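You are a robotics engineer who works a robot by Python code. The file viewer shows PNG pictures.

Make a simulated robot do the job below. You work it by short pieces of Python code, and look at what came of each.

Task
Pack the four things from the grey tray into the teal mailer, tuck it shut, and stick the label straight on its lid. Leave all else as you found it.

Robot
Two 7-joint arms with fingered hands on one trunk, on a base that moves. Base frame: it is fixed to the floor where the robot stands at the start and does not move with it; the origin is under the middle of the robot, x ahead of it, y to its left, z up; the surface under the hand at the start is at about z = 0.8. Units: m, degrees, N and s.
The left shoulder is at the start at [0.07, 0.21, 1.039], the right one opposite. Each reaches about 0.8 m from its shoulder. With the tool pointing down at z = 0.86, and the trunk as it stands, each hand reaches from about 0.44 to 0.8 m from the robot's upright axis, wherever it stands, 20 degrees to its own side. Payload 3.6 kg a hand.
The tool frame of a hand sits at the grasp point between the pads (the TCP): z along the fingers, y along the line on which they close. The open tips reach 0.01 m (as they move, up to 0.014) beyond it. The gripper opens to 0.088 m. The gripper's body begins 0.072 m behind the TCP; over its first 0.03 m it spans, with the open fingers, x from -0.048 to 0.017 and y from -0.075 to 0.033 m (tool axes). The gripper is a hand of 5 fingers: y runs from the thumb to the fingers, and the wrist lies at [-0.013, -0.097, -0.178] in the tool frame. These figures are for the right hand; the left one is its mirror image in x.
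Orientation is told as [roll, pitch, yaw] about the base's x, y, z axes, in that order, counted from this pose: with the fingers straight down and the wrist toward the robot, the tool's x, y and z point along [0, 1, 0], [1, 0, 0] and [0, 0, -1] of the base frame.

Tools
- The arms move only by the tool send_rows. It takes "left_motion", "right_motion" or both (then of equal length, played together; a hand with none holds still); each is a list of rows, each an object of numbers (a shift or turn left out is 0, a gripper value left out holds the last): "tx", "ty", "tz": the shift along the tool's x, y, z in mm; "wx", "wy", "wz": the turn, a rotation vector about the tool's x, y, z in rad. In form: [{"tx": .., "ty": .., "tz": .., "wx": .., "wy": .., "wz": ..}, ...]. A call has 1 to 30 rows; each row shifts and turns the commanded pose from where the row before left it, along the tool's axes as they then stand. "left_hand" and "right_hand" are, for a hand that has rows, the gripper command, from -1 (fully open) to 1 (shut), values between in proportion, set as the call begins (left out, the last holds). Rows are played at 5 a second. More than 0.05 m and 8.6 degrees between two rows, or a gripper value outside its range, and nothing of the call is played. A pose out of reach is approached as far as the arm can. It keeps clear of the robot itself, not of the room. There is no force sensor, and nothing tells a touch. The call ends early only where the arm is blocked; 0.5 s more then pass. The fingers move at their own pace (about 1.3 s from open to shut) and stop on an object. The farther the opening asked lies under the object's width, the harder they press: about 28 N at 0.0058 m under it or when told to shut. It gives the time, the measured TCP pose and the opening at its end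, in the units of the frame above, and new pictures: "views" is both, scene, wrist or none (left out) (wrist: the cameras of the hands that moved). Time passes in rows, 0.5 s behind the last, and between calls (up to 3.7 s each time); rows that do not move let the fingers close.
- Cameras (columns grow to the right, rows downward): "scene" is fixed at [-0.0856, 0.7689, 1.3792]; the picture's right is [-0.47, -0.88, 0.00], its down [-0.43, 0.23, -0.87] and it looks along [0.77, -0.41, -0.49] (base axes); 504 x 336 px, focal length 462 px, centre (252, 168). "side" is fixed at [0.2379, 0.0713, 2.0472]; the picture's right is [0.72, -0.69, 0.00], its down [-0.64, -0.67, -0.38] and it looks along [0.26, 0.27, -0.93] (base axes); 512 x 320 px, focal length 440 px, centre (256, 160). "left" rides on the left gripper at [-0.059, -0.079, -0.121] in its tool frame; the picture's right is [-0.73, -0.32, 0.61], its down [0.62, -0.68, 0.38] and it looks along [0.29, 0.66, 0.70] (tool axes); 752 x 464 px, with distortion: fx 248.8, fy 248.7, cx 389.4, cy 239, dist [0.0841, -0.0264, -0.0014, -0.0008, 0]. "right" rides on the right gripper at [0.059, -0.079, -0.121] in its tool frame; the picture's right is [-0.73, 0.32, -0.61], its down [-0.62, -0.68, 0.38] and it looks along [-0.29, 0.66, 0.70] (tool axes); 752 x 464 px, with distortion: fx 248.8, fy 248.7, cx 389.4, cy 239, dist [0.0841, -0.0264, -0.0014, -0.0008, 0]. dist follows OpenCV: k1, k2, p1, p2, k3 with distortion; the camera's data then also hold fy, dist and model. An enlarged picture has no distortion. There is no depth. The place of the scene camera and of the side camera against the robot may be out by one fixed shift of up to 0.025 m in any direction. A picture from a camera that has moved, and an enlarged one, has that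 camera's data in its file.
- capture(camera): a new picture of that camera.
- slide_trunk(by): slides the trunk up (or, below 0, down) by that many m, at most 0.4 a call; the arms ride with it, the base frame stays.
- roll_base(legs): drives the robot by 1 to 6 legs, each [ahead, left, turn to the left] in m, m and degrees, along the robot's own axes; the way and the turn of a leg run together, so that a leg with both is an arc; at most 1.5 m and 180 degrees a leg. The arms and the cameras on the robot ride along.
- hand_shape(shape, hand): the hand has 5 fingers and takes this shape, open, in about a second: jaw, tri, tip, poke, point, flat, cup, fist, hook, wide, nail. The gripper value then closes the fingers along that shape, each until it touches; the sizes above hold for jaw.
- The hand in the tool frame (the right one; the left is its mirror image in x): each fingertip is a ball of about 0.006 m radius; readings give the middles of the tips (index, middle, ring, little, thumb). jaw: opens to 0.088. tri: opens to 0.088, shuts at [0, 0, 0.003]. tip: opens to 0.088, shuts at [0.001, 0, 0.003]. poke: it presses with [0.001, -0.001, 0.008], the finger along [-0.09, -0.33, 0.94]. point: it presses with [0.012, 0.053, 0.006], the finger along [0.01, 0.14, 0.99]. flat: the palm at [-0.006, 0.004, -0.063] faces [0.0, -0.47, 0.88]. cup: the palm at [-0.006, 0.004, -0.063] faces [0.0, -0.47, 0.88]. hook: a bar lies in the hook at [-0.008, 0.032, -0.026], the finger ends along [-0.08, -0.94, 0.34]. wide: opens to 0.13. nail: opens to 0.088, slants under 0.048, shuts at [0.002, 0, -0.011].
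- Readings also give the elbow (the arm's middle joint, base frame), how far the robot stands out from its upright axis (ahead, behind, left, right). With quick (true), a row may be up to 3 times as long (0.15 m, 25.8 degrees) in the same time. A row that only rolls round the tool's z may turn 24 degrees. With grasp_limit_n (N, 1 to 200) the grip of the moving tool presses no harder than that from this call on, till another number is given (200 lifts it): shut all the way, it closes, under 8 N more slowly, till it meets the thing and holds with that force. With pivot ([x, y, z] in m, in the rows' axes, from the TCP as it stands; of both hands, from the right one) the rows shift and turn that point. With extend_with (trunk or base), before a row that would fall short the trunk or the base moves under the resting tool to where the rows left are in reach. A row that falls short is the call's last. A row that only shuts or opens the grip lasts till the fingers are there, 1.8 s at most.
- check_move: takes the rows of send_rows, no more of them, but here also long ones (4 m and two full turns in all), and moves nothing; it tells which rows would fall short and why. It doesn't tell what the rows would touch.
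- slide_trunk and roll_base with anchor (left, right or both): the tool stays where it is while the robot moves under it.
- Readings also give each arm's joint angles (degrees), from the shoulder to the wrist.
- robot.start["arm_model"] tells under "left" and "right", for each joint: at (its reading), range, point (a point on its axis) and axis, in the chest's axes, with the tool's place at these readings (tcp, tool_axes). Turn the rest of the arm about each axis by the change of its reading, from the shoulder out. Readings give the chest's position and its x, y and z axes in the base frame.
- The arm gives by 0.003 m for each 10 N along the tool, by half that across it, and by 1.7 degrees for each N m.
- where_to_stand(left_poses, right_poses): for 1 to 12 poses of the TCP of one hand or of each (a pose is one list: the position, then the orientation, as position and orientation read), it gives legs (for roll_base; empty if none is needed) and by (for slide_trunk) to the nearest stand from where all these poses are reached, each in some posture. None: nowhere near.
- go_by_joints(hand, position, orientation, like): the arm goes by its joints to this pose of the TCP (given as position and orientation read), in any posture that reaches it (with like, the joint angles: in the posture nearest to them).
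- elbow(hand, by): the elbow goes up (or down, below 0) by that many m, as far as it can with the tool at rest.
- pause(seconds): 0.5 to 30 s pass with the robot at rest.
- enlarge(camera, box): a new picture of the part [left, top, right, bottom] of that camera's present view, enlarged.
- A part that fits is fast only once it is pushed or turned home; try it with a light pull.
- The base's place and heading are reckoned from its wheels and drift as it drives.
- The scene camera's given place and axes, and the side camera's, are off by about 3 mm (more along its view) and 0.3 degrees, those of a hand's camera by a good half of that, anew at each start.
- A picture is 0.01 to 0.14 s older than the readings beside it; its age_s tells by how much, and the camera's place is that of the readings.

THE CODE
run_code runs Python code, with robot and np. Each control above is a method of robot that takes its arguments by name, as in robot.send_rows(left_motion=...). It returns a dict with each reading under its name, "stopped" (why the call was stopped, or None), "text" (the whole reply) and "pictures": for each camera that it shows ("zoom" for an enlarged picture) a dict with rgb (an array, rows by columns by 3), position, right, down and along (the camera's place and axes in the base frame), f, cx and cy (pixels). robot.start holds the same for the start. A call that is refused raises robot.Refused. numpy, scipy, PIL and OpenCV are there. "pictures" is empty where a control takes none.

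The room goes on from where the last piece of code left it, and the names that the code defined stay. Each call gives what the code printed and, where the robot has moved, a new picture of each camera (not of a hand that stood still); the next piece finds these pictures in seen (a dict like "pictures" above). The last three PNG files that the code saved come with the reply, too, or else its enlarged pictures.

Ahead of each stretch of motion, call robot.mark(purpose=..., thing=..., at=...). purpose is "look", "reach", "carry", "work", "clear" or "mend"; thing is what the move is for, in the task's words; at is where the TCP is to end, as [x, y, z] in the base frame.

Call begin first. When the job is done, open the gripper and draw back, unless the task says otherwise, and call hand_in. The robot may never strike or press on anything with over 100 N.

Request:
begin()

```text
The code runs in /workdir/runs/start0.
t: 0.0
left_position: [0.3897, 0.4157, 0.921]
left_orientation: [0.0, 0.0, 0.1]
left_width: 0.0876
left_shape: jaw
left_fingertips: [[-0.0051, 0.0485, 0.0025], [0.009, 0.0498, 0.0032], [0.0234, 0.0499, 0.0002], [0.036, 0.0486, -0.0157], [-0.0005, -0.0503, 0.0012]]
left_joint angles: [41.4, 115.9, -42.4, 128.0, 90.5, -45.6, 26.8]
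left_elbow: [0.0075, 0.4938, 1.1416]
right_position: [0.4689, 0.0722, 0.9387]
right_orientation: [0.0, 0.2, 0.0]
right_width: 0.0875
right_shape: jaw
right_fingertips: [[0.0048, 0.0488, 0.0028], [-0.0093, 0.0501, 0.0027], [-0.0235, 0.0504, -0.0005], [-0.0361, 0.048, -0.016], [-0.0001, -0.0493, 0.0008]]
right_joint angles: [115.9, 8.7, -101.2, 105.0, -104.1, 80.6, -81.5]
right_elbow: [0.3476, -0.23, 1.1681]
trunk travel left (down, up): [-0.575, 0.365]
robot x, y, heading: [0.0037, 0.002, -0.0]
stands out: [0.532, 0.267, 0.566, 0.286]
chest position: [0.0012, 0.001, 1.0402]
chest axes: [[1.0, 0.0, -0.001], [0.0, 1.0, -0.0008], [0.001, 0.0008, 1.0]]
at 0 s; pictures: scene, right, left, side
```

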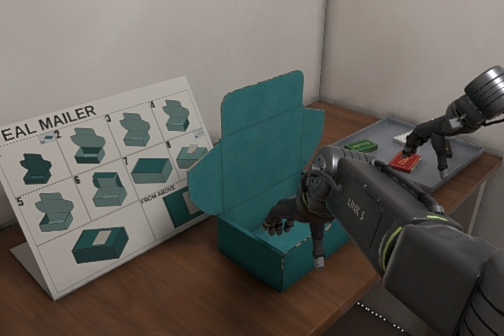

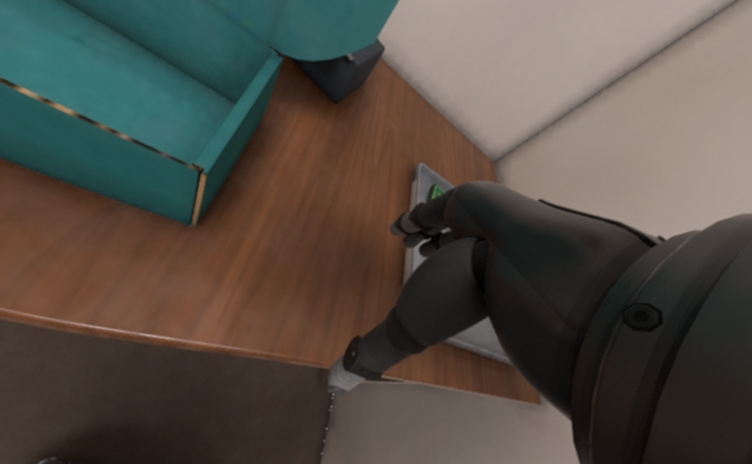

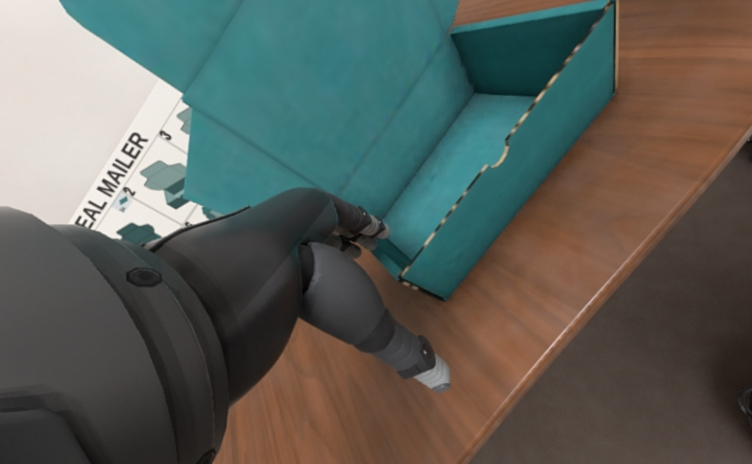

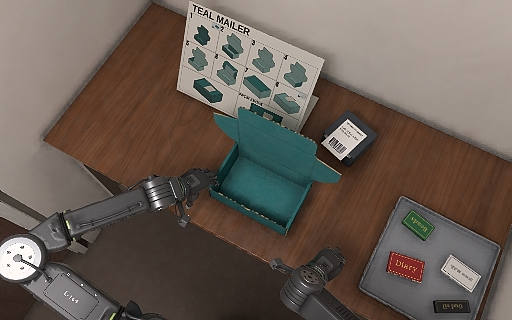

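```python
from PIL import Image
import json
print({k:v for k,v in robot.start.items() if k not in ('pictures','text')})
r=robot.enlarge(camera='scene',box=[0,70,220,300])
print(r['text'])
print({k:(v if k!='rgb' else v.shape) for k,v in r['pictures']['zoom'].items()})
Image.fromarray(r['pictures']['zoom']['rgb']).save('a.png')
r=robot.enlarge(camera='side',box=[170,0,340,130])
Image.fromarray(r['pictures']['zoom']['rgb']).save('b.png')
r=robot.enlarge(camera='side',box=[190,90,400,250])
Image.fromarray(r['pictures']['zoom']['rgb']).save('c.png')
```

```text
{'stopped': None, 't': 0.0, 'left_position': [0.3897, 0.4157, 0.921], 'left_orientation': [0.0, 0.0, 0.1], 'left_width': 0.0876, 'left_shape': 'jaw', 'left_fingertips': [[-0.0051, 0.0485, 0.0025], [0.009, 0.0498, 0.0032], [0.0234, 0.0499, 0.0002], [0.036, 0.0486, -0.0157], [-0.0005, -0.0503, 0.0012]], 'left_joint angles': [41.4, 115.9, -42.4, 128.0, 90.5, -45.6, 26.8], 'left_elbow': [0.0075, 0.4938, 1.1416], 'right_position': [0.4689, 0.0722, 0.9387], 'right_orientation': [0.0, 0.2, 0.0], 'right_width': 0.0875, 'right_shape': 'jaw', 'right_fingertips': [[0.0048, 0.0488, 0.0028], [-0.0093, 0.0501, 0.0027], [-0.0235, 0.0504, -0.0005], [-0.0361, 0.048, -0.016], [-0.0001, -0.0493, 0.0008]], 'right_joint angles': [115.9, 8.7, -101.2, 105.0, -104.1, 80.6, -81.5], 'right_elbow': [0.3476, -0.23, 1.1681], 'trunk travel left (down, up)': [-0.575, 0.365], 'robot x, y, heading': [0.0037, 0.002, -0.0], 'stands out': [0.532, 0.267, 0.566, 0.286], 'chest position': [0.0012, 0.001, 1.0402], 'chest axes': [[1.0, 0.0, -0.001], [0.0, 1.0, -0.0008], [0.001, 0.0008, 1.0]], 'arm_model': {'left': {'at': [41.35, 115.92, -42.35, 128.0, 90.49, -45.56, 26.78], 'range': [[-66.0, 170.0], [-23.0, 147.0], [-147.0, 147.0], [2.0, 144.0], [-164.0, 164.0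], [-81.0, 81.0], [-172.0, 172.0]], 'point': [[0.069, 0.1415, -0.0007], [0.069, 0.2094, -0.0007], [0.0424, 0.2922, 0.0296], [0.0081, 0.4938, 0.1011], [0.1053, 0.4898, 0.093], [0.2896, 0.4261, 0.0583], [0.3227, 0.4261, 0.0144]], 'axis': [[0.0, -1.0, -0.0008], [0.75, -0.0006, 0.6614], [0.2892, -0.8991, -0.3286], [-0.0656, 0.3239, -0.9438], [-0.9306, 0.3215, 0.175], [-0.3596, -0.8925, -0.2722], [-0.6026, -0.0006, 0.7981]], 'slides': [False, False, False, False, False, False, False], 'tcp': [0.3866, 0.4136, -0.1194], 'tool_axes': [[0.0, 1.0, 0.0008], [1.0, 0.0, 0.0009], [0.0009, 0.0008, -1.0]]}, 'right': {'at': [115.88, 8.73, -101.22, 104.97, -104.14, 80.61, -81.51], 'range': [[-66.0, 170.0], [-23.0, 147.0], [-147.0, 147.0], [2.0, 144.0], [-164.0, 164.0], [-81.0, 81.0], [-172.0, 172.0]], 'point': [[0.069, -0.1432, -0.001], [0.069, -0.2112, -0.001], [0.1508, -0.2252, 0.0387], [0.3481, -0.2296, 0.1283], [0.373, -0.1356, 0.1194], [0.3694, 0.0576, 0.0765], [0.4026, 0.0577, 0.0326]], 'axis': [[0.0, -1.0, -0.0008], [0.4373, 0.0008, -0.8993], [0.8889, -0.1521, 0.4321], [-0.4024, 0.1916, 0.8952], [-0.0181, 0.976, -0.217], [-0.7893, -0.1472, -0.5961], [0.6025, 0.0008, -0.7981]], 'slides': [False, False, False, False, False, False, False], 'tcp': [0.4665, 0.0704, -0.1013], 'tool_axes': [[-0.0002, 1.0, 0.0009], [1.0, 0.0002, 0.0009], [0.0009, 0.0009, -1.0]]}}}
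1.46 times; it has an f, cx and cy of its own
{'position': array([-0.0856,  0.7689,  1.3792]), 'right': array([-0.4738, -0.8806,  0.    ]), 'down': array([-0.4286,  0.2306, -0.8736]), 'along': array([ 0.7693, -0.4139, -0.4867]), 'f': 674.3, 'cx': 368.1, 'cy': 143.2, 'age_s': 0.035, 'rgb': (336, 504, 3)}
at 0 s; pictures: a.png, b.png, c.png
```

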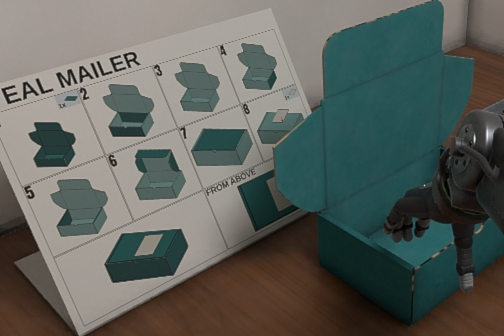

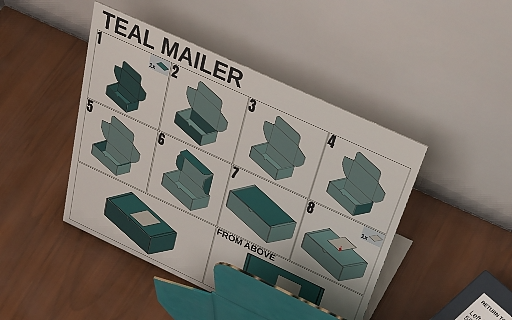

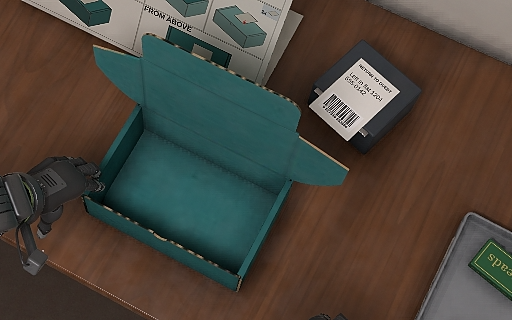

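```python
def zoom(cam,box,name,scale=2):
    r=robot.enlarge(camera=cam,box=box)
    p=r['pictures']['zoom']
    im=Image.fromarray(p['rgb'])
    if scale!=1: im=im.resize((im.width*scale,im.height*scale),Image.BICUBIC)
    im.save(name)
    return p
z1=zoom('scene',[70,160,160,220],'a.png')
z2=zoom('scene',[130,135,220,195],'b.png')
z3=zoom('scene',[55,180,215,290],'c.png')
```

```text
at 0 s; pictures: a.png, b.png, c.png
```

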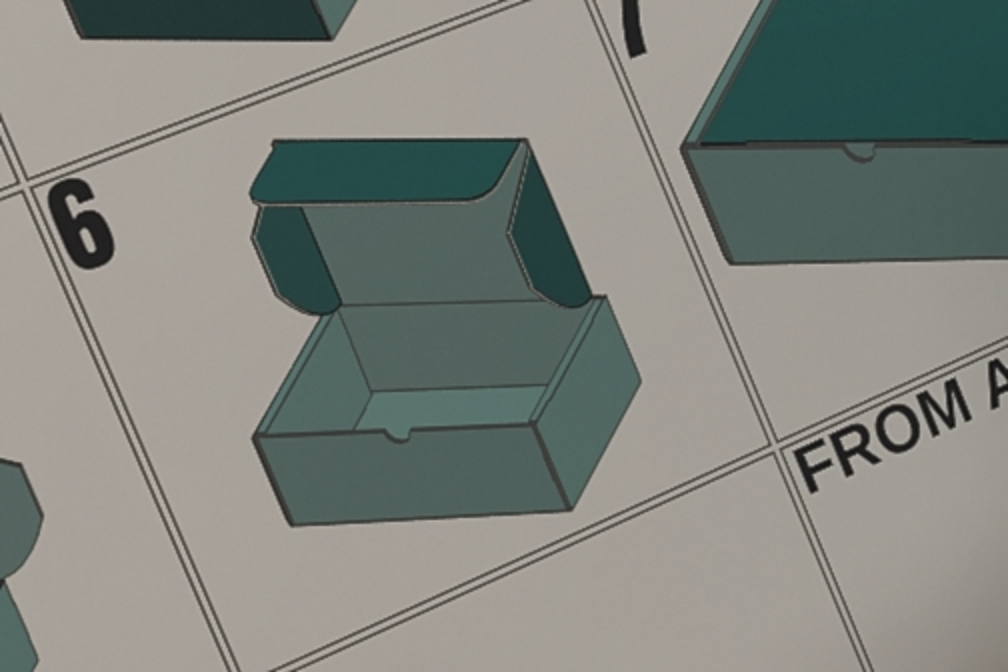

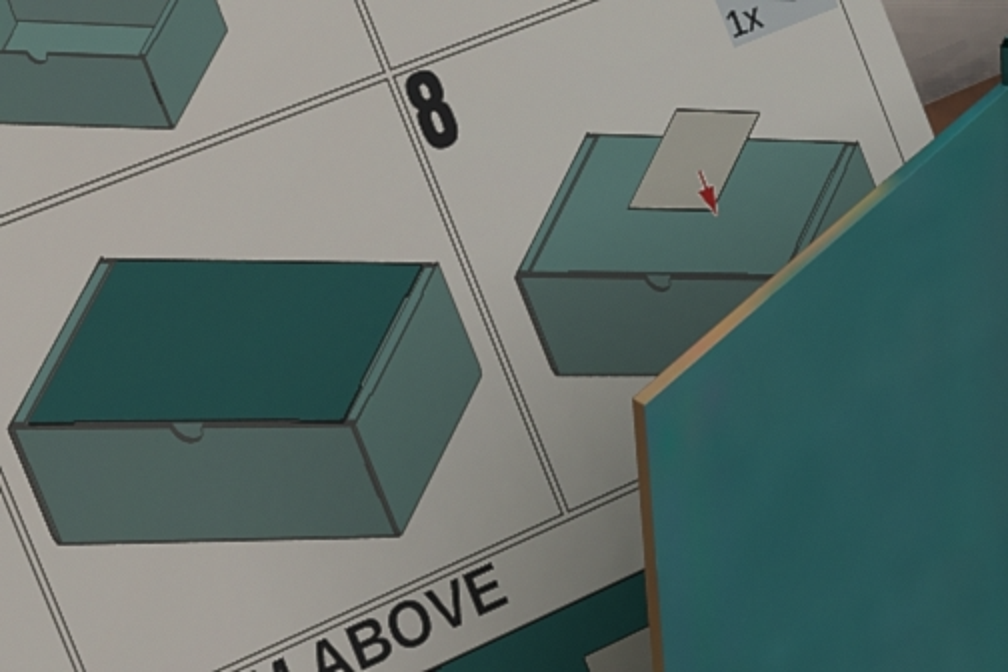

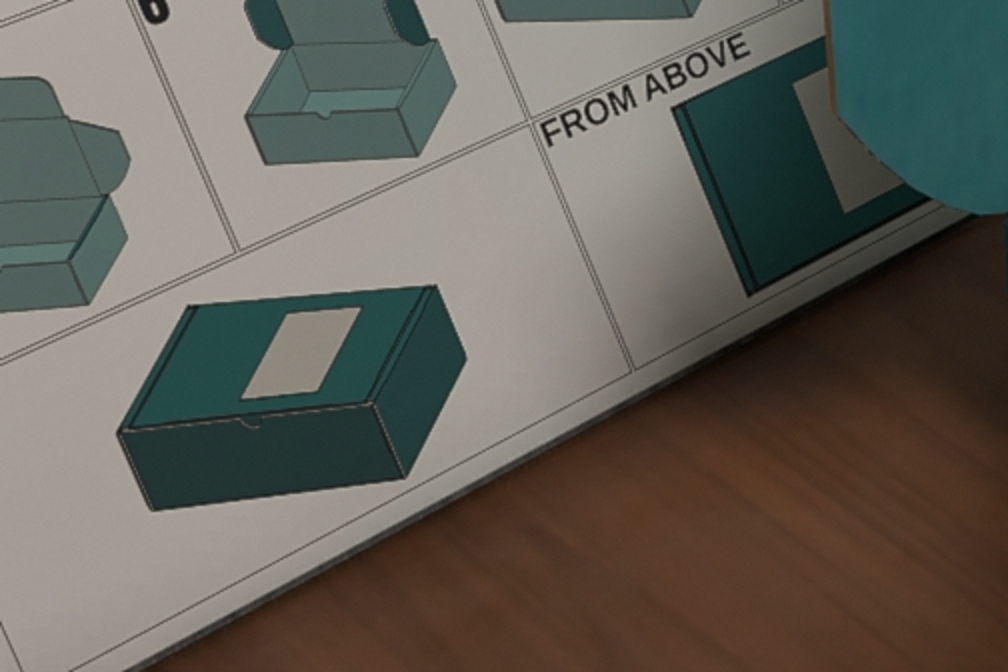

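```python
z1=zoom('side',[350,185,512,320],'a.png')
z2=zoom('side',[305,100,395,170],'b.png')
z3=zoom('side',[200,100,350,240],'c.png')
for z in (z1,z2,z3): print({k:(v if k!='rgb' else v.shape) for k,v in z.items()})
```

```text
{'position': array([0.2379, 0.0713, 2.0472]), 'right': array([ 0.7194, -0.6946,  0.    ]), 'down': array([-0.643 , -0.666 , -0.3782]), 'along': array([ 0.2627,  0.2721, -0.9257]), 'f': 1042.0, 'cx': -94.8, 'cy': -59.3, 'age_s': 0.048, 'rgb': (320, 512, 3)}
{'position': array([0.2379, 0.0713, 2.0472]), 'right': array([ 0.7194, -0.6946,  0.    ]), 'down': array([-0.643 , -0.666 , -0.3782]), 'along': array([ 0.2627,  0.2721, -0.9257]), 'f': 2009.6, 'cx': -173.7, 'cy': 274.3, 'age_s': 0.048, 'rgb': (320, 512, 3)}
{'position': array([0.2379, 0.0713, 2.0472]), 'right': array([ 0.7194, -0.6946,  0.    ]), 'down': array([-0.643 , -0.666 , -0.3782]), 'along': array([ 0.2627,  0.2721, -0.9257]), 'f': 1004.8, 'cx': 212.6, 'cy': 137.1, 'age_s': 0.048, 'rgb': (320, 512, 3)}
at 0 s; pictures: a.png, b.png, c.png
```

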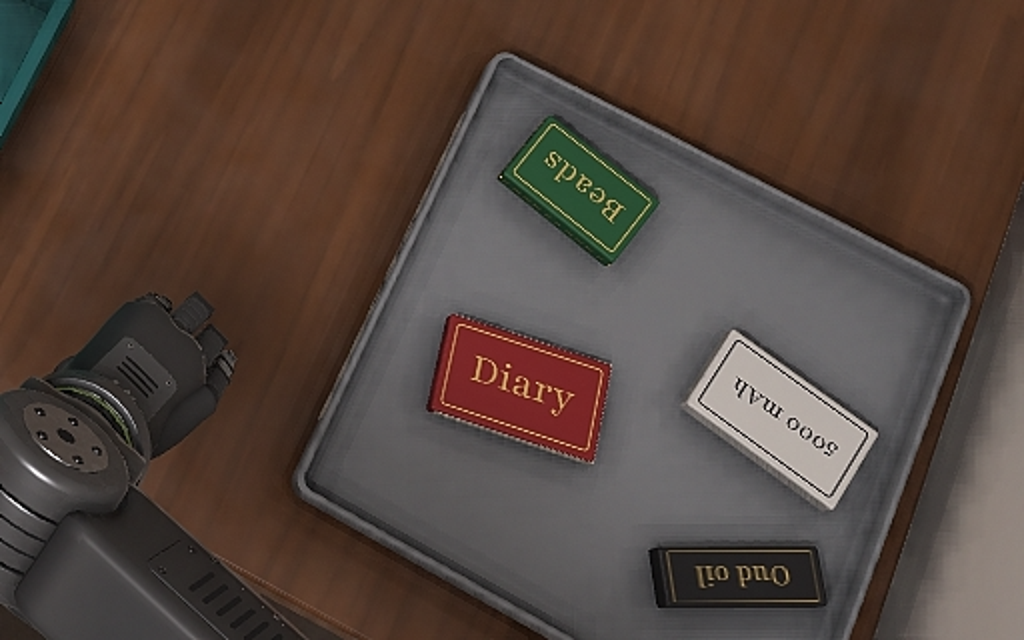

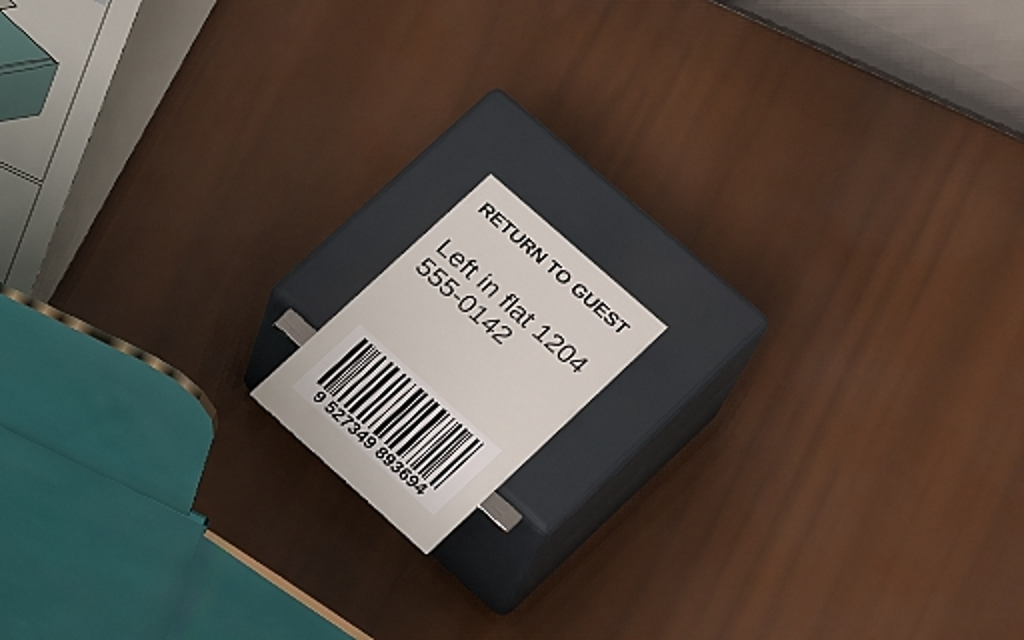

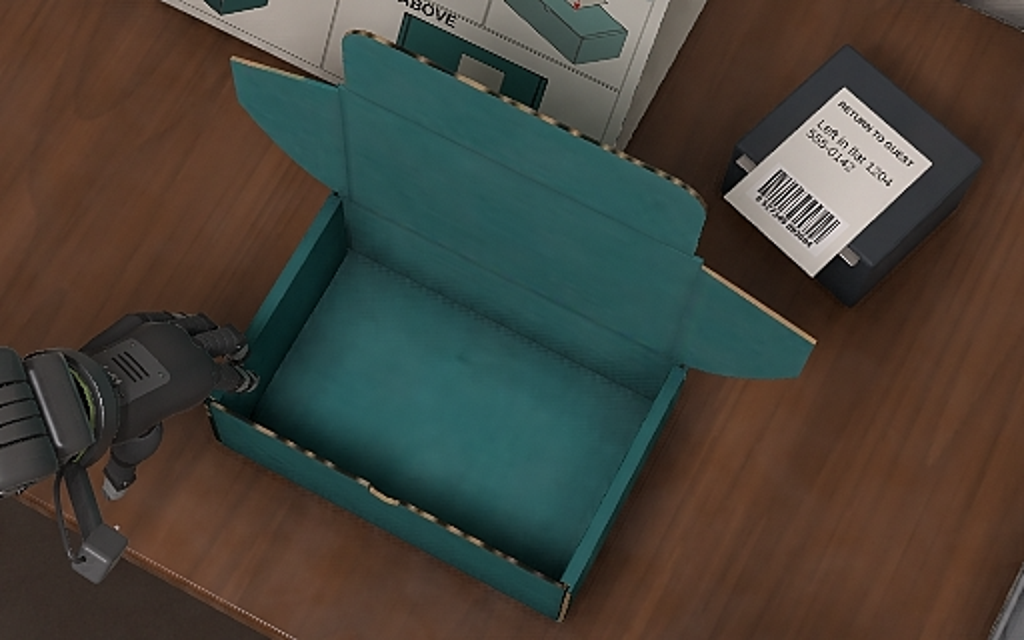

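```python
z4=zoom('scene',[320,100,490,210],'a.png')
z5=zoom('scene',[170,60,380,300],'b.png')
z6=zoom('side',[170,0,340,130],'c.png')
for z in (z4,z5): print({k:(v if k!='rgb' else v.shape) for k,v in z.items()})
print({c:{k:(v if k!='rgb' else v.shape) for k,v in p.items()} for c,p in robot.start['pictures'].items()})
```

```text
{'position': array([-0.0856,  0.7689,  1.3792]), 'right': array([-0.4738, -0.8806,  0.    ]), 'down': array([-0.4286,  0.2306, -0.8736]), 'along': array([ 0.7693, -0.4139, -0.4867]), 'f': 1368.4, 'cx': -201.6, 'cy': 206.5, 'age_s': 0.035, 'rgb': (336, 504, 3)}
{'position': array([-0.0856,  0.7689,  1.3792]), 'right': array([-0.4738, -0.8806,  0.    ]), 'down': array([-0.4286,  0.2306, -0.8736]), 'along': array([ 0.7693, -0.4139, -0.4867]), 'f': 646.2, 'cx': 219.8, 'cy': 151.2, 'age_s': 0.035, 'rgb': (336, 504, 3)}
{'scene': {'position': array([-0.0856,  0.7689,  1.3792]), 'right': array([-0.4738, -0.8806,  0.    ]), 'down': array([-0.4286,  0.2306, -0.8736]), 'along': array([ 0.7693, -0.4139, -0.4867]), 'f': 461.6, 'cx': 252.0, 'cy': 168.0, 'age_s': 0.035, 'rgb': (336, 504, 3)}, 'right': {'position': array([0.3889, 0.1309, 1.0595]), 'right': array([ 0.3242, -0.7243,  0.6085]), 'down': array([-0.6817, -0.6248, -0.3806]), 'along': array([ 0.6559, -0.2915, -0.6963]), 'f': 248.8, 'cx': 389.4, 'cy': 239.0, 'fy': 248.7, 'dist': array([ 0.0841, -0.0264, -0.0014, -0.0008,  0.    ]), 'model': 'radial', 'age_s': 0.044, 'rgb': (464, 752, 3)}, 'left': {'position': array([0.309 , 0.3563, 1.041 ]), 'right': array([-0.324 , -0.7263, -0.6063]), 'down': array([-0.6817,  0.6235, -0.3827]), 'along': array([ 0.656 ,  0.2893, -0.6971]), 'f': 248.8, 'cx': 389.4, 'cy': 239.0, 'fy': 248.7, 'dist': array([ 0.0841, -0.0264, -0.0014, -0.0008,  0.    ]), 'model': 'radial',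 'age_s': 0.046, 'rgb': (464, 752, 3)}, 'side': {'position': array([0.2379, 0.0713, 2.0472]), 'right': array([ 0.7194, -0.6946,  0.    ]), 'down': array([-0.643 , -0.666 , -0.3782]), 'along': array([ 0.2627,  0.2721, -0.9257]), 'f': 439.6, 'cx': 256.0, 'cy': 160.0, 'age_s': 0.048, 'rgb': (320, 512, 3)}}
at 0 s; pictures: a.png, b.png, c.png
```

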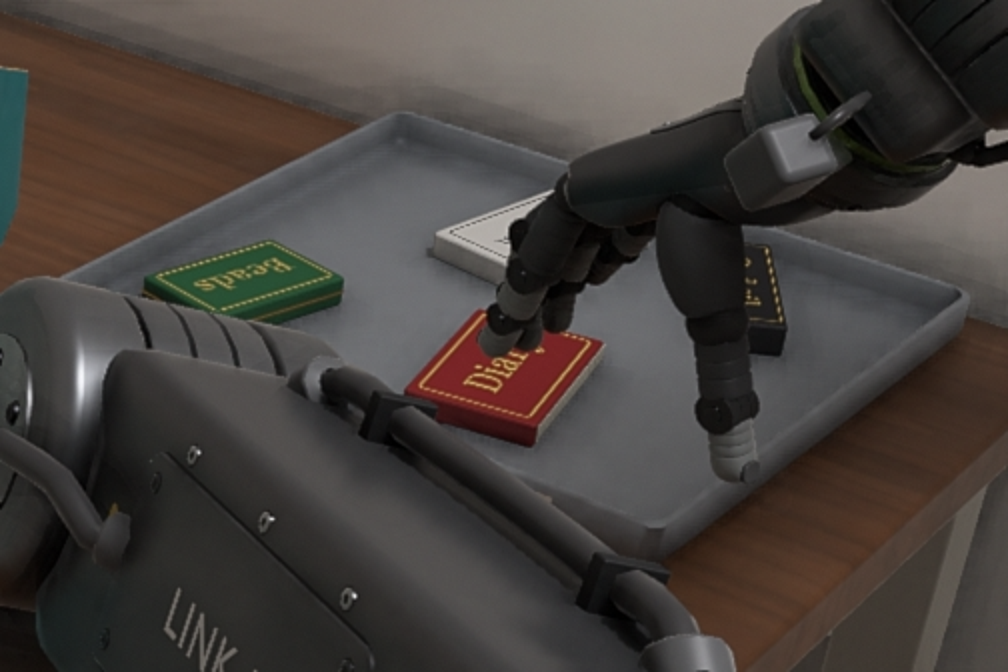

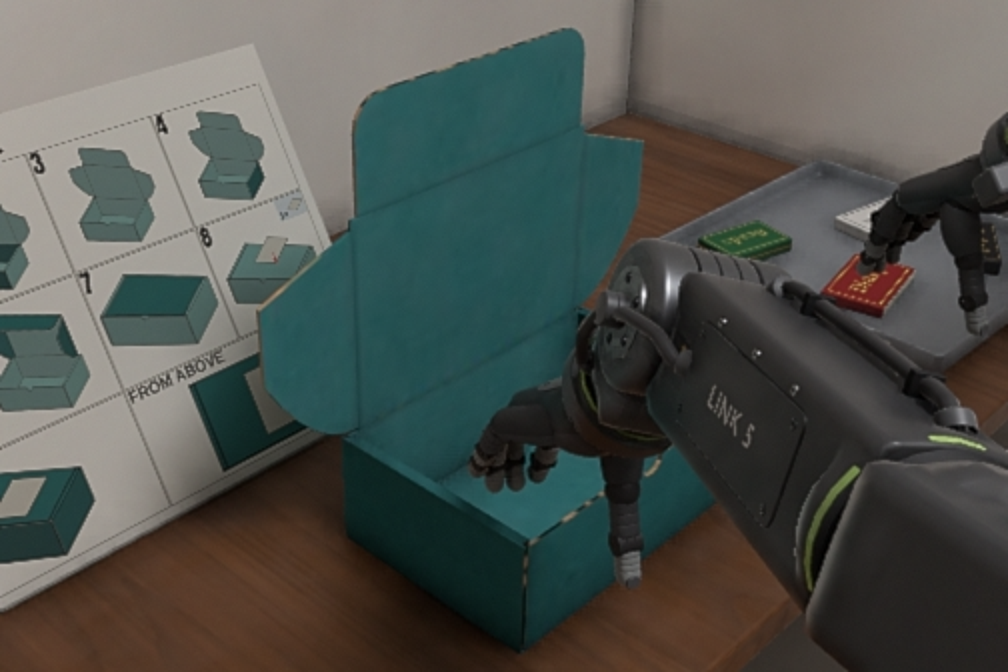

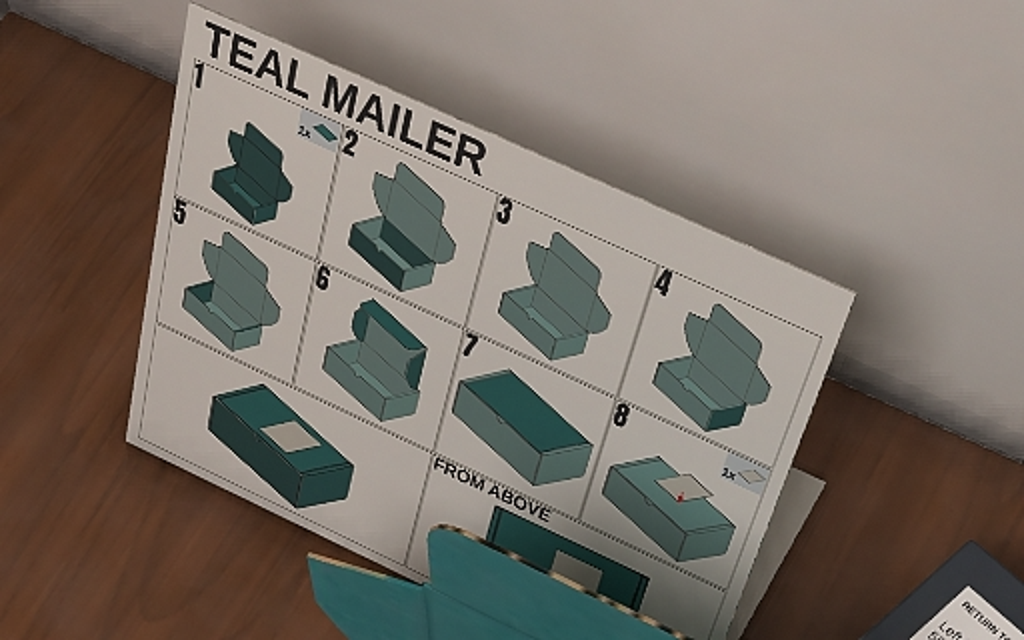

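```python
import cv2
from scipy.spatial.transform import Rotation as Rot
from scipy.optimize import least_squares
from PIL import ImageDraw
np.set_printoptions(precision=4,suppress=True,linewidth=160)
SH={'scene':np.zeros(3),'side':np.zeros(3)}
def cp(p):
    return np.array(p['position'])+SH.get(p.get('cam'),np.zeros(3))
def ray(p,u,v):
    if 'dist' in p and p['dist'] is not None:
        K=np.array([[p['f'],0,p['cx']],[0,p.get('fy',p['f']),p['cy']],[0,0,1]])
        x,y=cv2.undistortPointsIter(np.array([[[u,v]]],float),K,np.array(p['dist']),None,None,(3,100,1e-9))[0,0]
    else:
        x=(u-p['cx'])/p['f'];y=(v-p['cy'])/p['f']
    d=np.array(p['along'])+x*np.array(p['right'])+y*np.array(p['down'])
    return cp(p),d/np.linalg.norm(d)
def proj(p,X):
    X=np.atleast_2d(np.array(X,float))-cp(p)
    z=X@np.array(p['along']);x=X@np.array(p['right'])/z;y=X@np.array(p['down'])/z
    if 'dist' in p and p['dist'] is not None:
        k1,k2,p1,p2,k3=p['dist'];r2=x*x+y*y
        c=1+k1*r2+k2*r2*r2+k3*r2**3
        x,y=x*c+2*p1*x*y+p2*(r2+2*x*x),y*c+p1*(r2+2*y*y)+2*p2*x*y
    return np.stack([x*p['f']+p['cx'],y*p.get('fy',p['f'])+p['cy']],1)
def onz(p,u,v,z):
    o,d=ray(p,u,v);return o+d*(z-o[2])/d[2]
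def tri(obs):
    A=np.zeros((3,3));b=np.zeros(3)
    rs=[ray(*o) for o in obs]
    for o,d in rs:
        M=np.eye(3)-np.outer(d,d);A+=M;b+=M@o
    X=np.linalg.solve(A,b)
    return X,[round(float(np.linalg.norm(np.cross(X-o,d))),4) for o,d in rs]
def zoom(cam,box,name=None,scale=2):
    r=robot.enlarge(camera=cam,box=box)
    p=dict(r['pictures']['zoom'])
    p['cam']=cam
    im=Image.fromarray(p['rgb'])
    if scale!=1:
        im=im.resize((im.width*scale,im.height*scale),Image.BICUBIC)
        p['rgb']=np.array(im);p['f']*=scale;p['cx']*=scale;p['cy']*=scale
        if 'fy' in p: p['fy']*=scale
    if name: im.save(name)
    return p
def up(p,cam,scale=2):
    p=dict(p);p['cam']=cam
    im=Image.fromarray(p['rgb']);im=im.resize((im.width*scale,im.height*scale),Image.BICUBIC)
    p['rgb']=np.array(im);p['f']*=scale;p['cx']*=scale;p['cy']*=scale
    if 'fy' in p: p['fy']*=scale
    return p
Z1=up(z1,'side');Z2=up(z2,'side');Z3=up(z3,'side');Z4=up(z4,'scene');Z5=up(z5,'scene')
L1=zoom('left',[340,0,660,320],'a.png')
R1=zoom('right',[0,0,400,250],'b.png')
L2=zoom('left',[40,0,400,280],'c.png')
for z in (L1,R1,L2): print({k:(v if k!='rgb' else v.shape) for k,v in z.items()})
```

```text
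{'position': array([0.309 , 0.3563, 1.041 ]), 'right': array([-0.324 , -0.7263, -0.6063]), 'down': array([-0.6817,  0.6235, -0.3827]), 'along': array([ 0.656 ,  0.2893, -0.6971]), 'f': 745.2, 'cx': 442.0, 'cy': 677.2, 'age_s': 0.046, 'rgb': (918, 1504, 3), 'cam': 'left'}
{'position': array([0.3889, 0.1309, 1.0595]), 'right': array([ 0.3242, -0.7243,  0.6085]), 'down': array([-0.6817, -0.6248, -0.3806]), 'along': array([ 0.6559, -0.2915, -0.6963]), 'f': 889.4, 'cx': 1450.0, 'cy': 877.6, 'age_s': 0.044, 'rgb': (918, 1504, 3), 'cam': 'right'}
{'position': array([0.309 , 0.3563, 1.041 ]), 'right': array([-0.324 , -0.7263, -0.6063]), 'down': array([-0.6817,  0.6235, -0.3827]), 'along': array([ 0.656 ,  0.2893, -0.6971]), 'f': 847.2, 'cx': 1303.6, 'cy': 778.2, 'age_s': 0.046, 'rgb': (918, 1504, 3), 'cam': 'left'}
at 0 s; pictures: a.png, b.png, c.png
```

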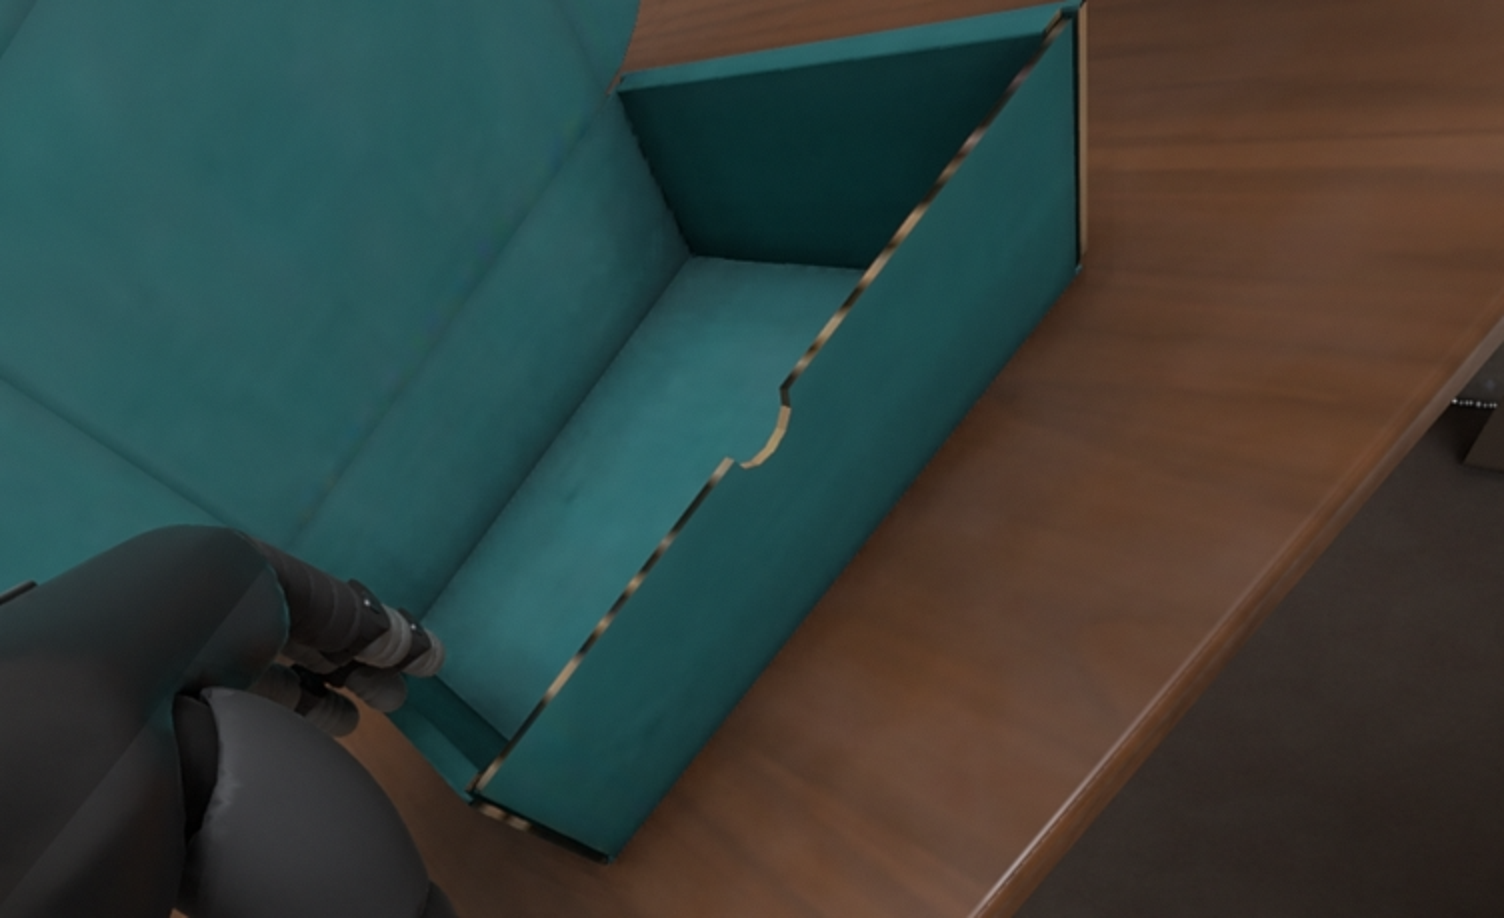

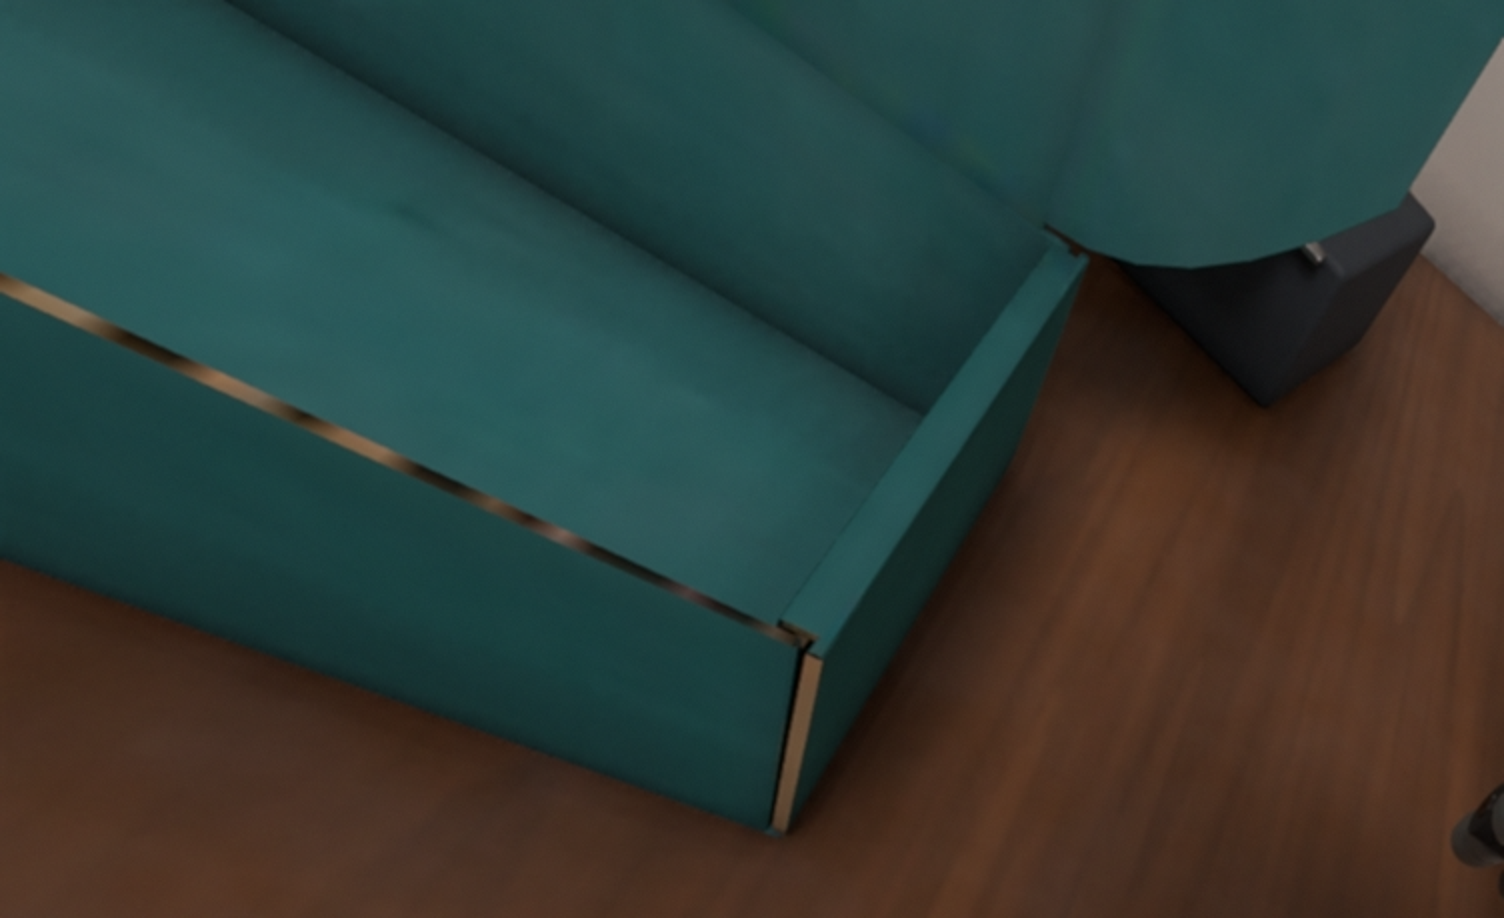

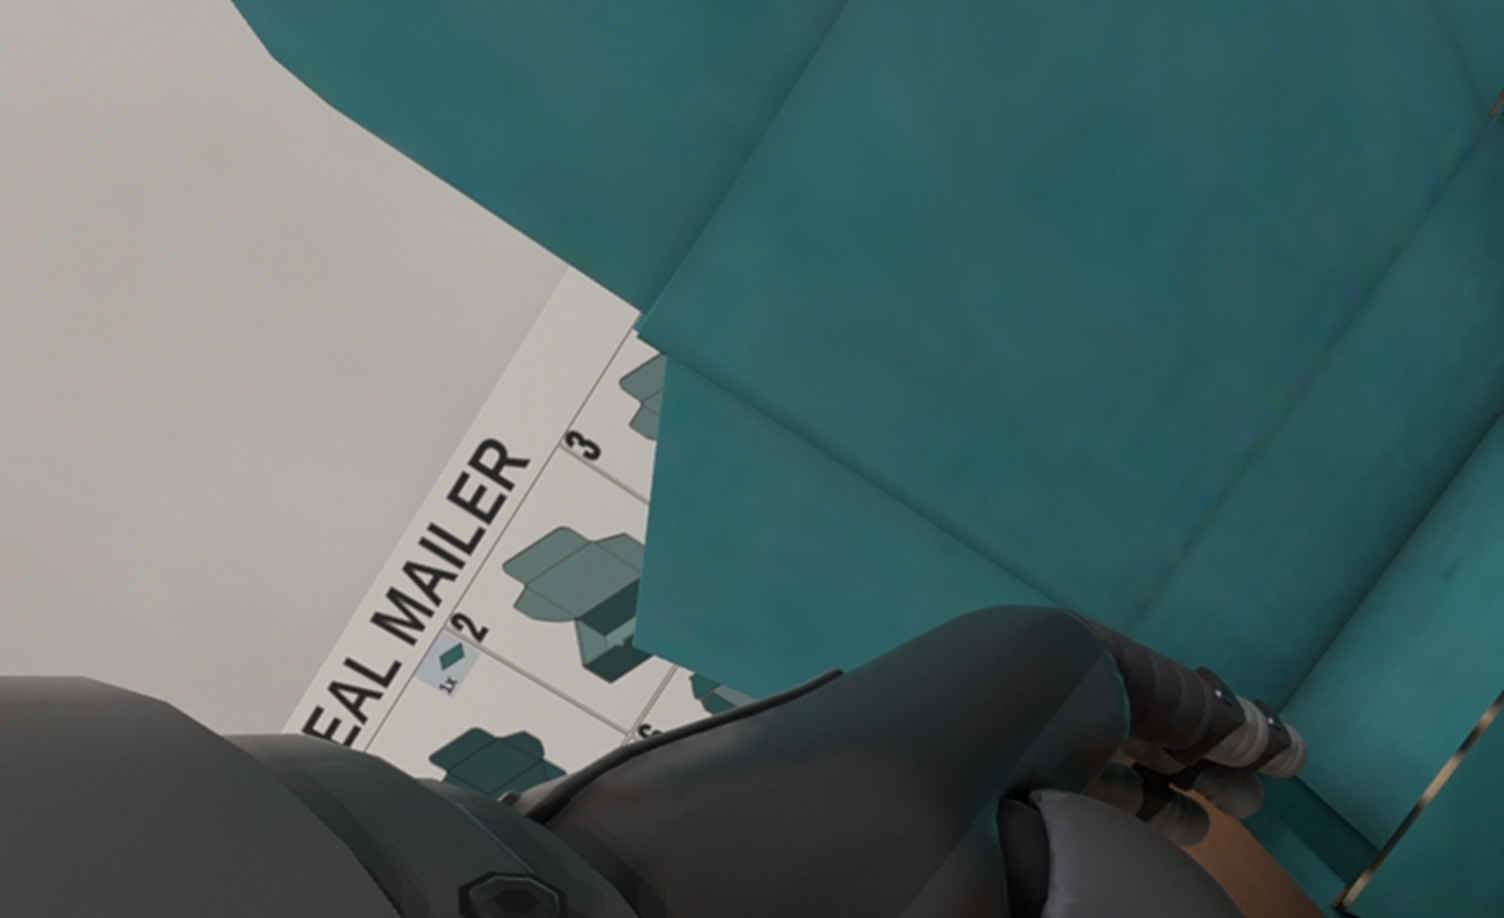

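```python
pts={'FRt':[(R1,822,657),(L1,1086,5),(Z3,570,590)],
'FRb':[(R1,783,835),(L1,1083,268),(Z3,562,621)],
'BRt':[(R1,1088,258),(L1,622,76),(Z3,686,370)],
'FLt':[(L1,470,803),(Z3,207,402),(Z5,524,543)],
'FLb':[(L1,610,863),(Z3,216,440),(Z5,522,652)],
'BLt':[(Z3,333,193),(Z5,343,438)],
'lidL':[(L2,637,330),(Z3,339,86),(Z5,350,221)],
'wingL':[(L2,634,647),(Z3,231,59),(Z5,258,312)],
'wingR':[(Z3,817,342),(Z5,643,141)],
'lidR':[(Z3,702,260),(Z5,586,135)],
'prnt':[(R1,1265,407),(Z2,505,615)],
'inBR':[(L1,692,255),(Z3,655,400)],
}
for k,o in pts.items(): print(k,*tri(o))
def res(x,same):
    SH['side']=x[:3];SH['scene']=x[:3] if same else x[3:]
    out=[]
    for k,o in pts.items():
        X,_=tri(o)
        for ob in o:
            oo,d=ray(*ob);out+=list(np.cross(X-oo,d))
    return np.array(out+list(x*0.02))
for same in (False,True):
    s=least_squares(res,np.zeros(6),args=(same,));res(s.x,same);print(same,s.x,np.sqrt(np.mean(s.fun**2)))
    for k,o in pts.items(): print(k,*tri(o))
```

```text
FRt [0.4877 0.2002 0.8863] [0.0063, 0.0047, 0.0095]
FRb [0.4878 0.2003 0.8052] [0.0062, 0.0039, 0.0088]
BRt [0.6381 0.2469 0.8877] [0.0061, 0.0044, 0.0089]
FLt [0.4172 0.4396 0.8809] [0.0077, 0.0069, 0.0022]
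FLb [0.4158 0.4399 0.7977] [0.0099, 0.0092, 0.0009]
BLt [0.5636 0.4928 0.8857] [0.0007, 0.0007]
lidL [0.572  0.4762 1.038 ] [0.0094, 0.0083, 0.0018]
wingL [0.5507 0.5484 1.0034] [0.008, 0.0077, 0.0009]
wingR [0.6578 0.1955 1.0065] [0.0035, 0.0035]
lidR [0.6359 0.2663 1.0334] [0.0054, 0.0054]
prnt [0.7788 0.2161 0.8038] [0.0071, 0.0071]
inBR [0.629  0.2598 0.8124] [0.009, 0.009]
False [ 0.0025 -0.014  -0.014   0.0083 -0.018  -0.0059] 0.0008828793604647565
FRt [0.4893 0.1941 0.8835] [0.0012, 0.0016, 0.0003]
FRb [0.4899 0.1944 0.8001] [0.0011, 0.0011, 0.0005]
BRt [0.6376 0.2412 0.8869] [0.003, 0.0024, 0.0023]
FLt [0.415  0.4284 0.8853] [0.0013, 0.0023, 0.0022]
FLb [0.4143 0.429  0.8029] [0.0009, 0.0008, 0.0003]
BLt [0.5642 0.4762 0.8838] [0.0014, 0.0014]
lidL [0.5675 0.4647 1.0374] [0.0005, 0.0004, 0.0005]
wingL [0.5455 0.5348 1.0041] [0.0002, 0.0004, 0.0005]
wingR [0.6576 0.1817 1.0034] [0.0014, 0.0014]
lidR [0.636  0.2518 1.0301] [0.0032, 0.0032]
prnt [0.7721 0.2072 0.8086] [0.0003, 0.0003]
inBR [0.6338 0.2511 0.8043] [0.0019, 0.0019]
True [ 0.0012 -0.0159 -0.0028  0.      0.      0.    ] 0.0012163242902661056
FRt [0.4899 0.1939 0.8832] [0.0012, 0.0018, 0.0009]
FRb [0.4905 0.1941 0.7995] [0.0013, 0.0013, 0.001]
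BRt [0.6396 0.2413 0.886 ] [0.0026, 0.002, 0.0018]
FLt [0.4143 0.4287 0.8848] [0.0007, 0.0007, 0.0001]
FLb [0.4137 0.4294 0.8016] [0.0018, 0.0019, 0.0023]
BLt [0.5648 0.4769 0.8828] [0.0007, 0.0007]
lidL [0.5684 0.4653 1.0376] [0.0006, 0.002, 0.0016]
wingL [0.5463 0.5359 1.0041] [0.0006, 0.0019, 0.0016]
wingR [0.659  0.1796 1.0037] [0.0035, 0.0035]
lidR [0.6371 0.2504 1.0306] [0.0054, 0.0054]
prnt [0.7769 0.2076 0.8055] [0.0009, 0.0009]
inBR [0.6362 0.2508 0.8029] [0.0024, 0.0024]
at 0 s; pictures: none, as the robot has not moved
```

```python
T1=zoom('side',[390,205,475,285],'a.png',3)
T2=zoom('side',[425,245,510,320],'b.png',3)
T3=zoom('scene',[340,125,430,185],'c.png',3)
```

```text
at 0 s; pictures: a.png, b.png, c.png
```

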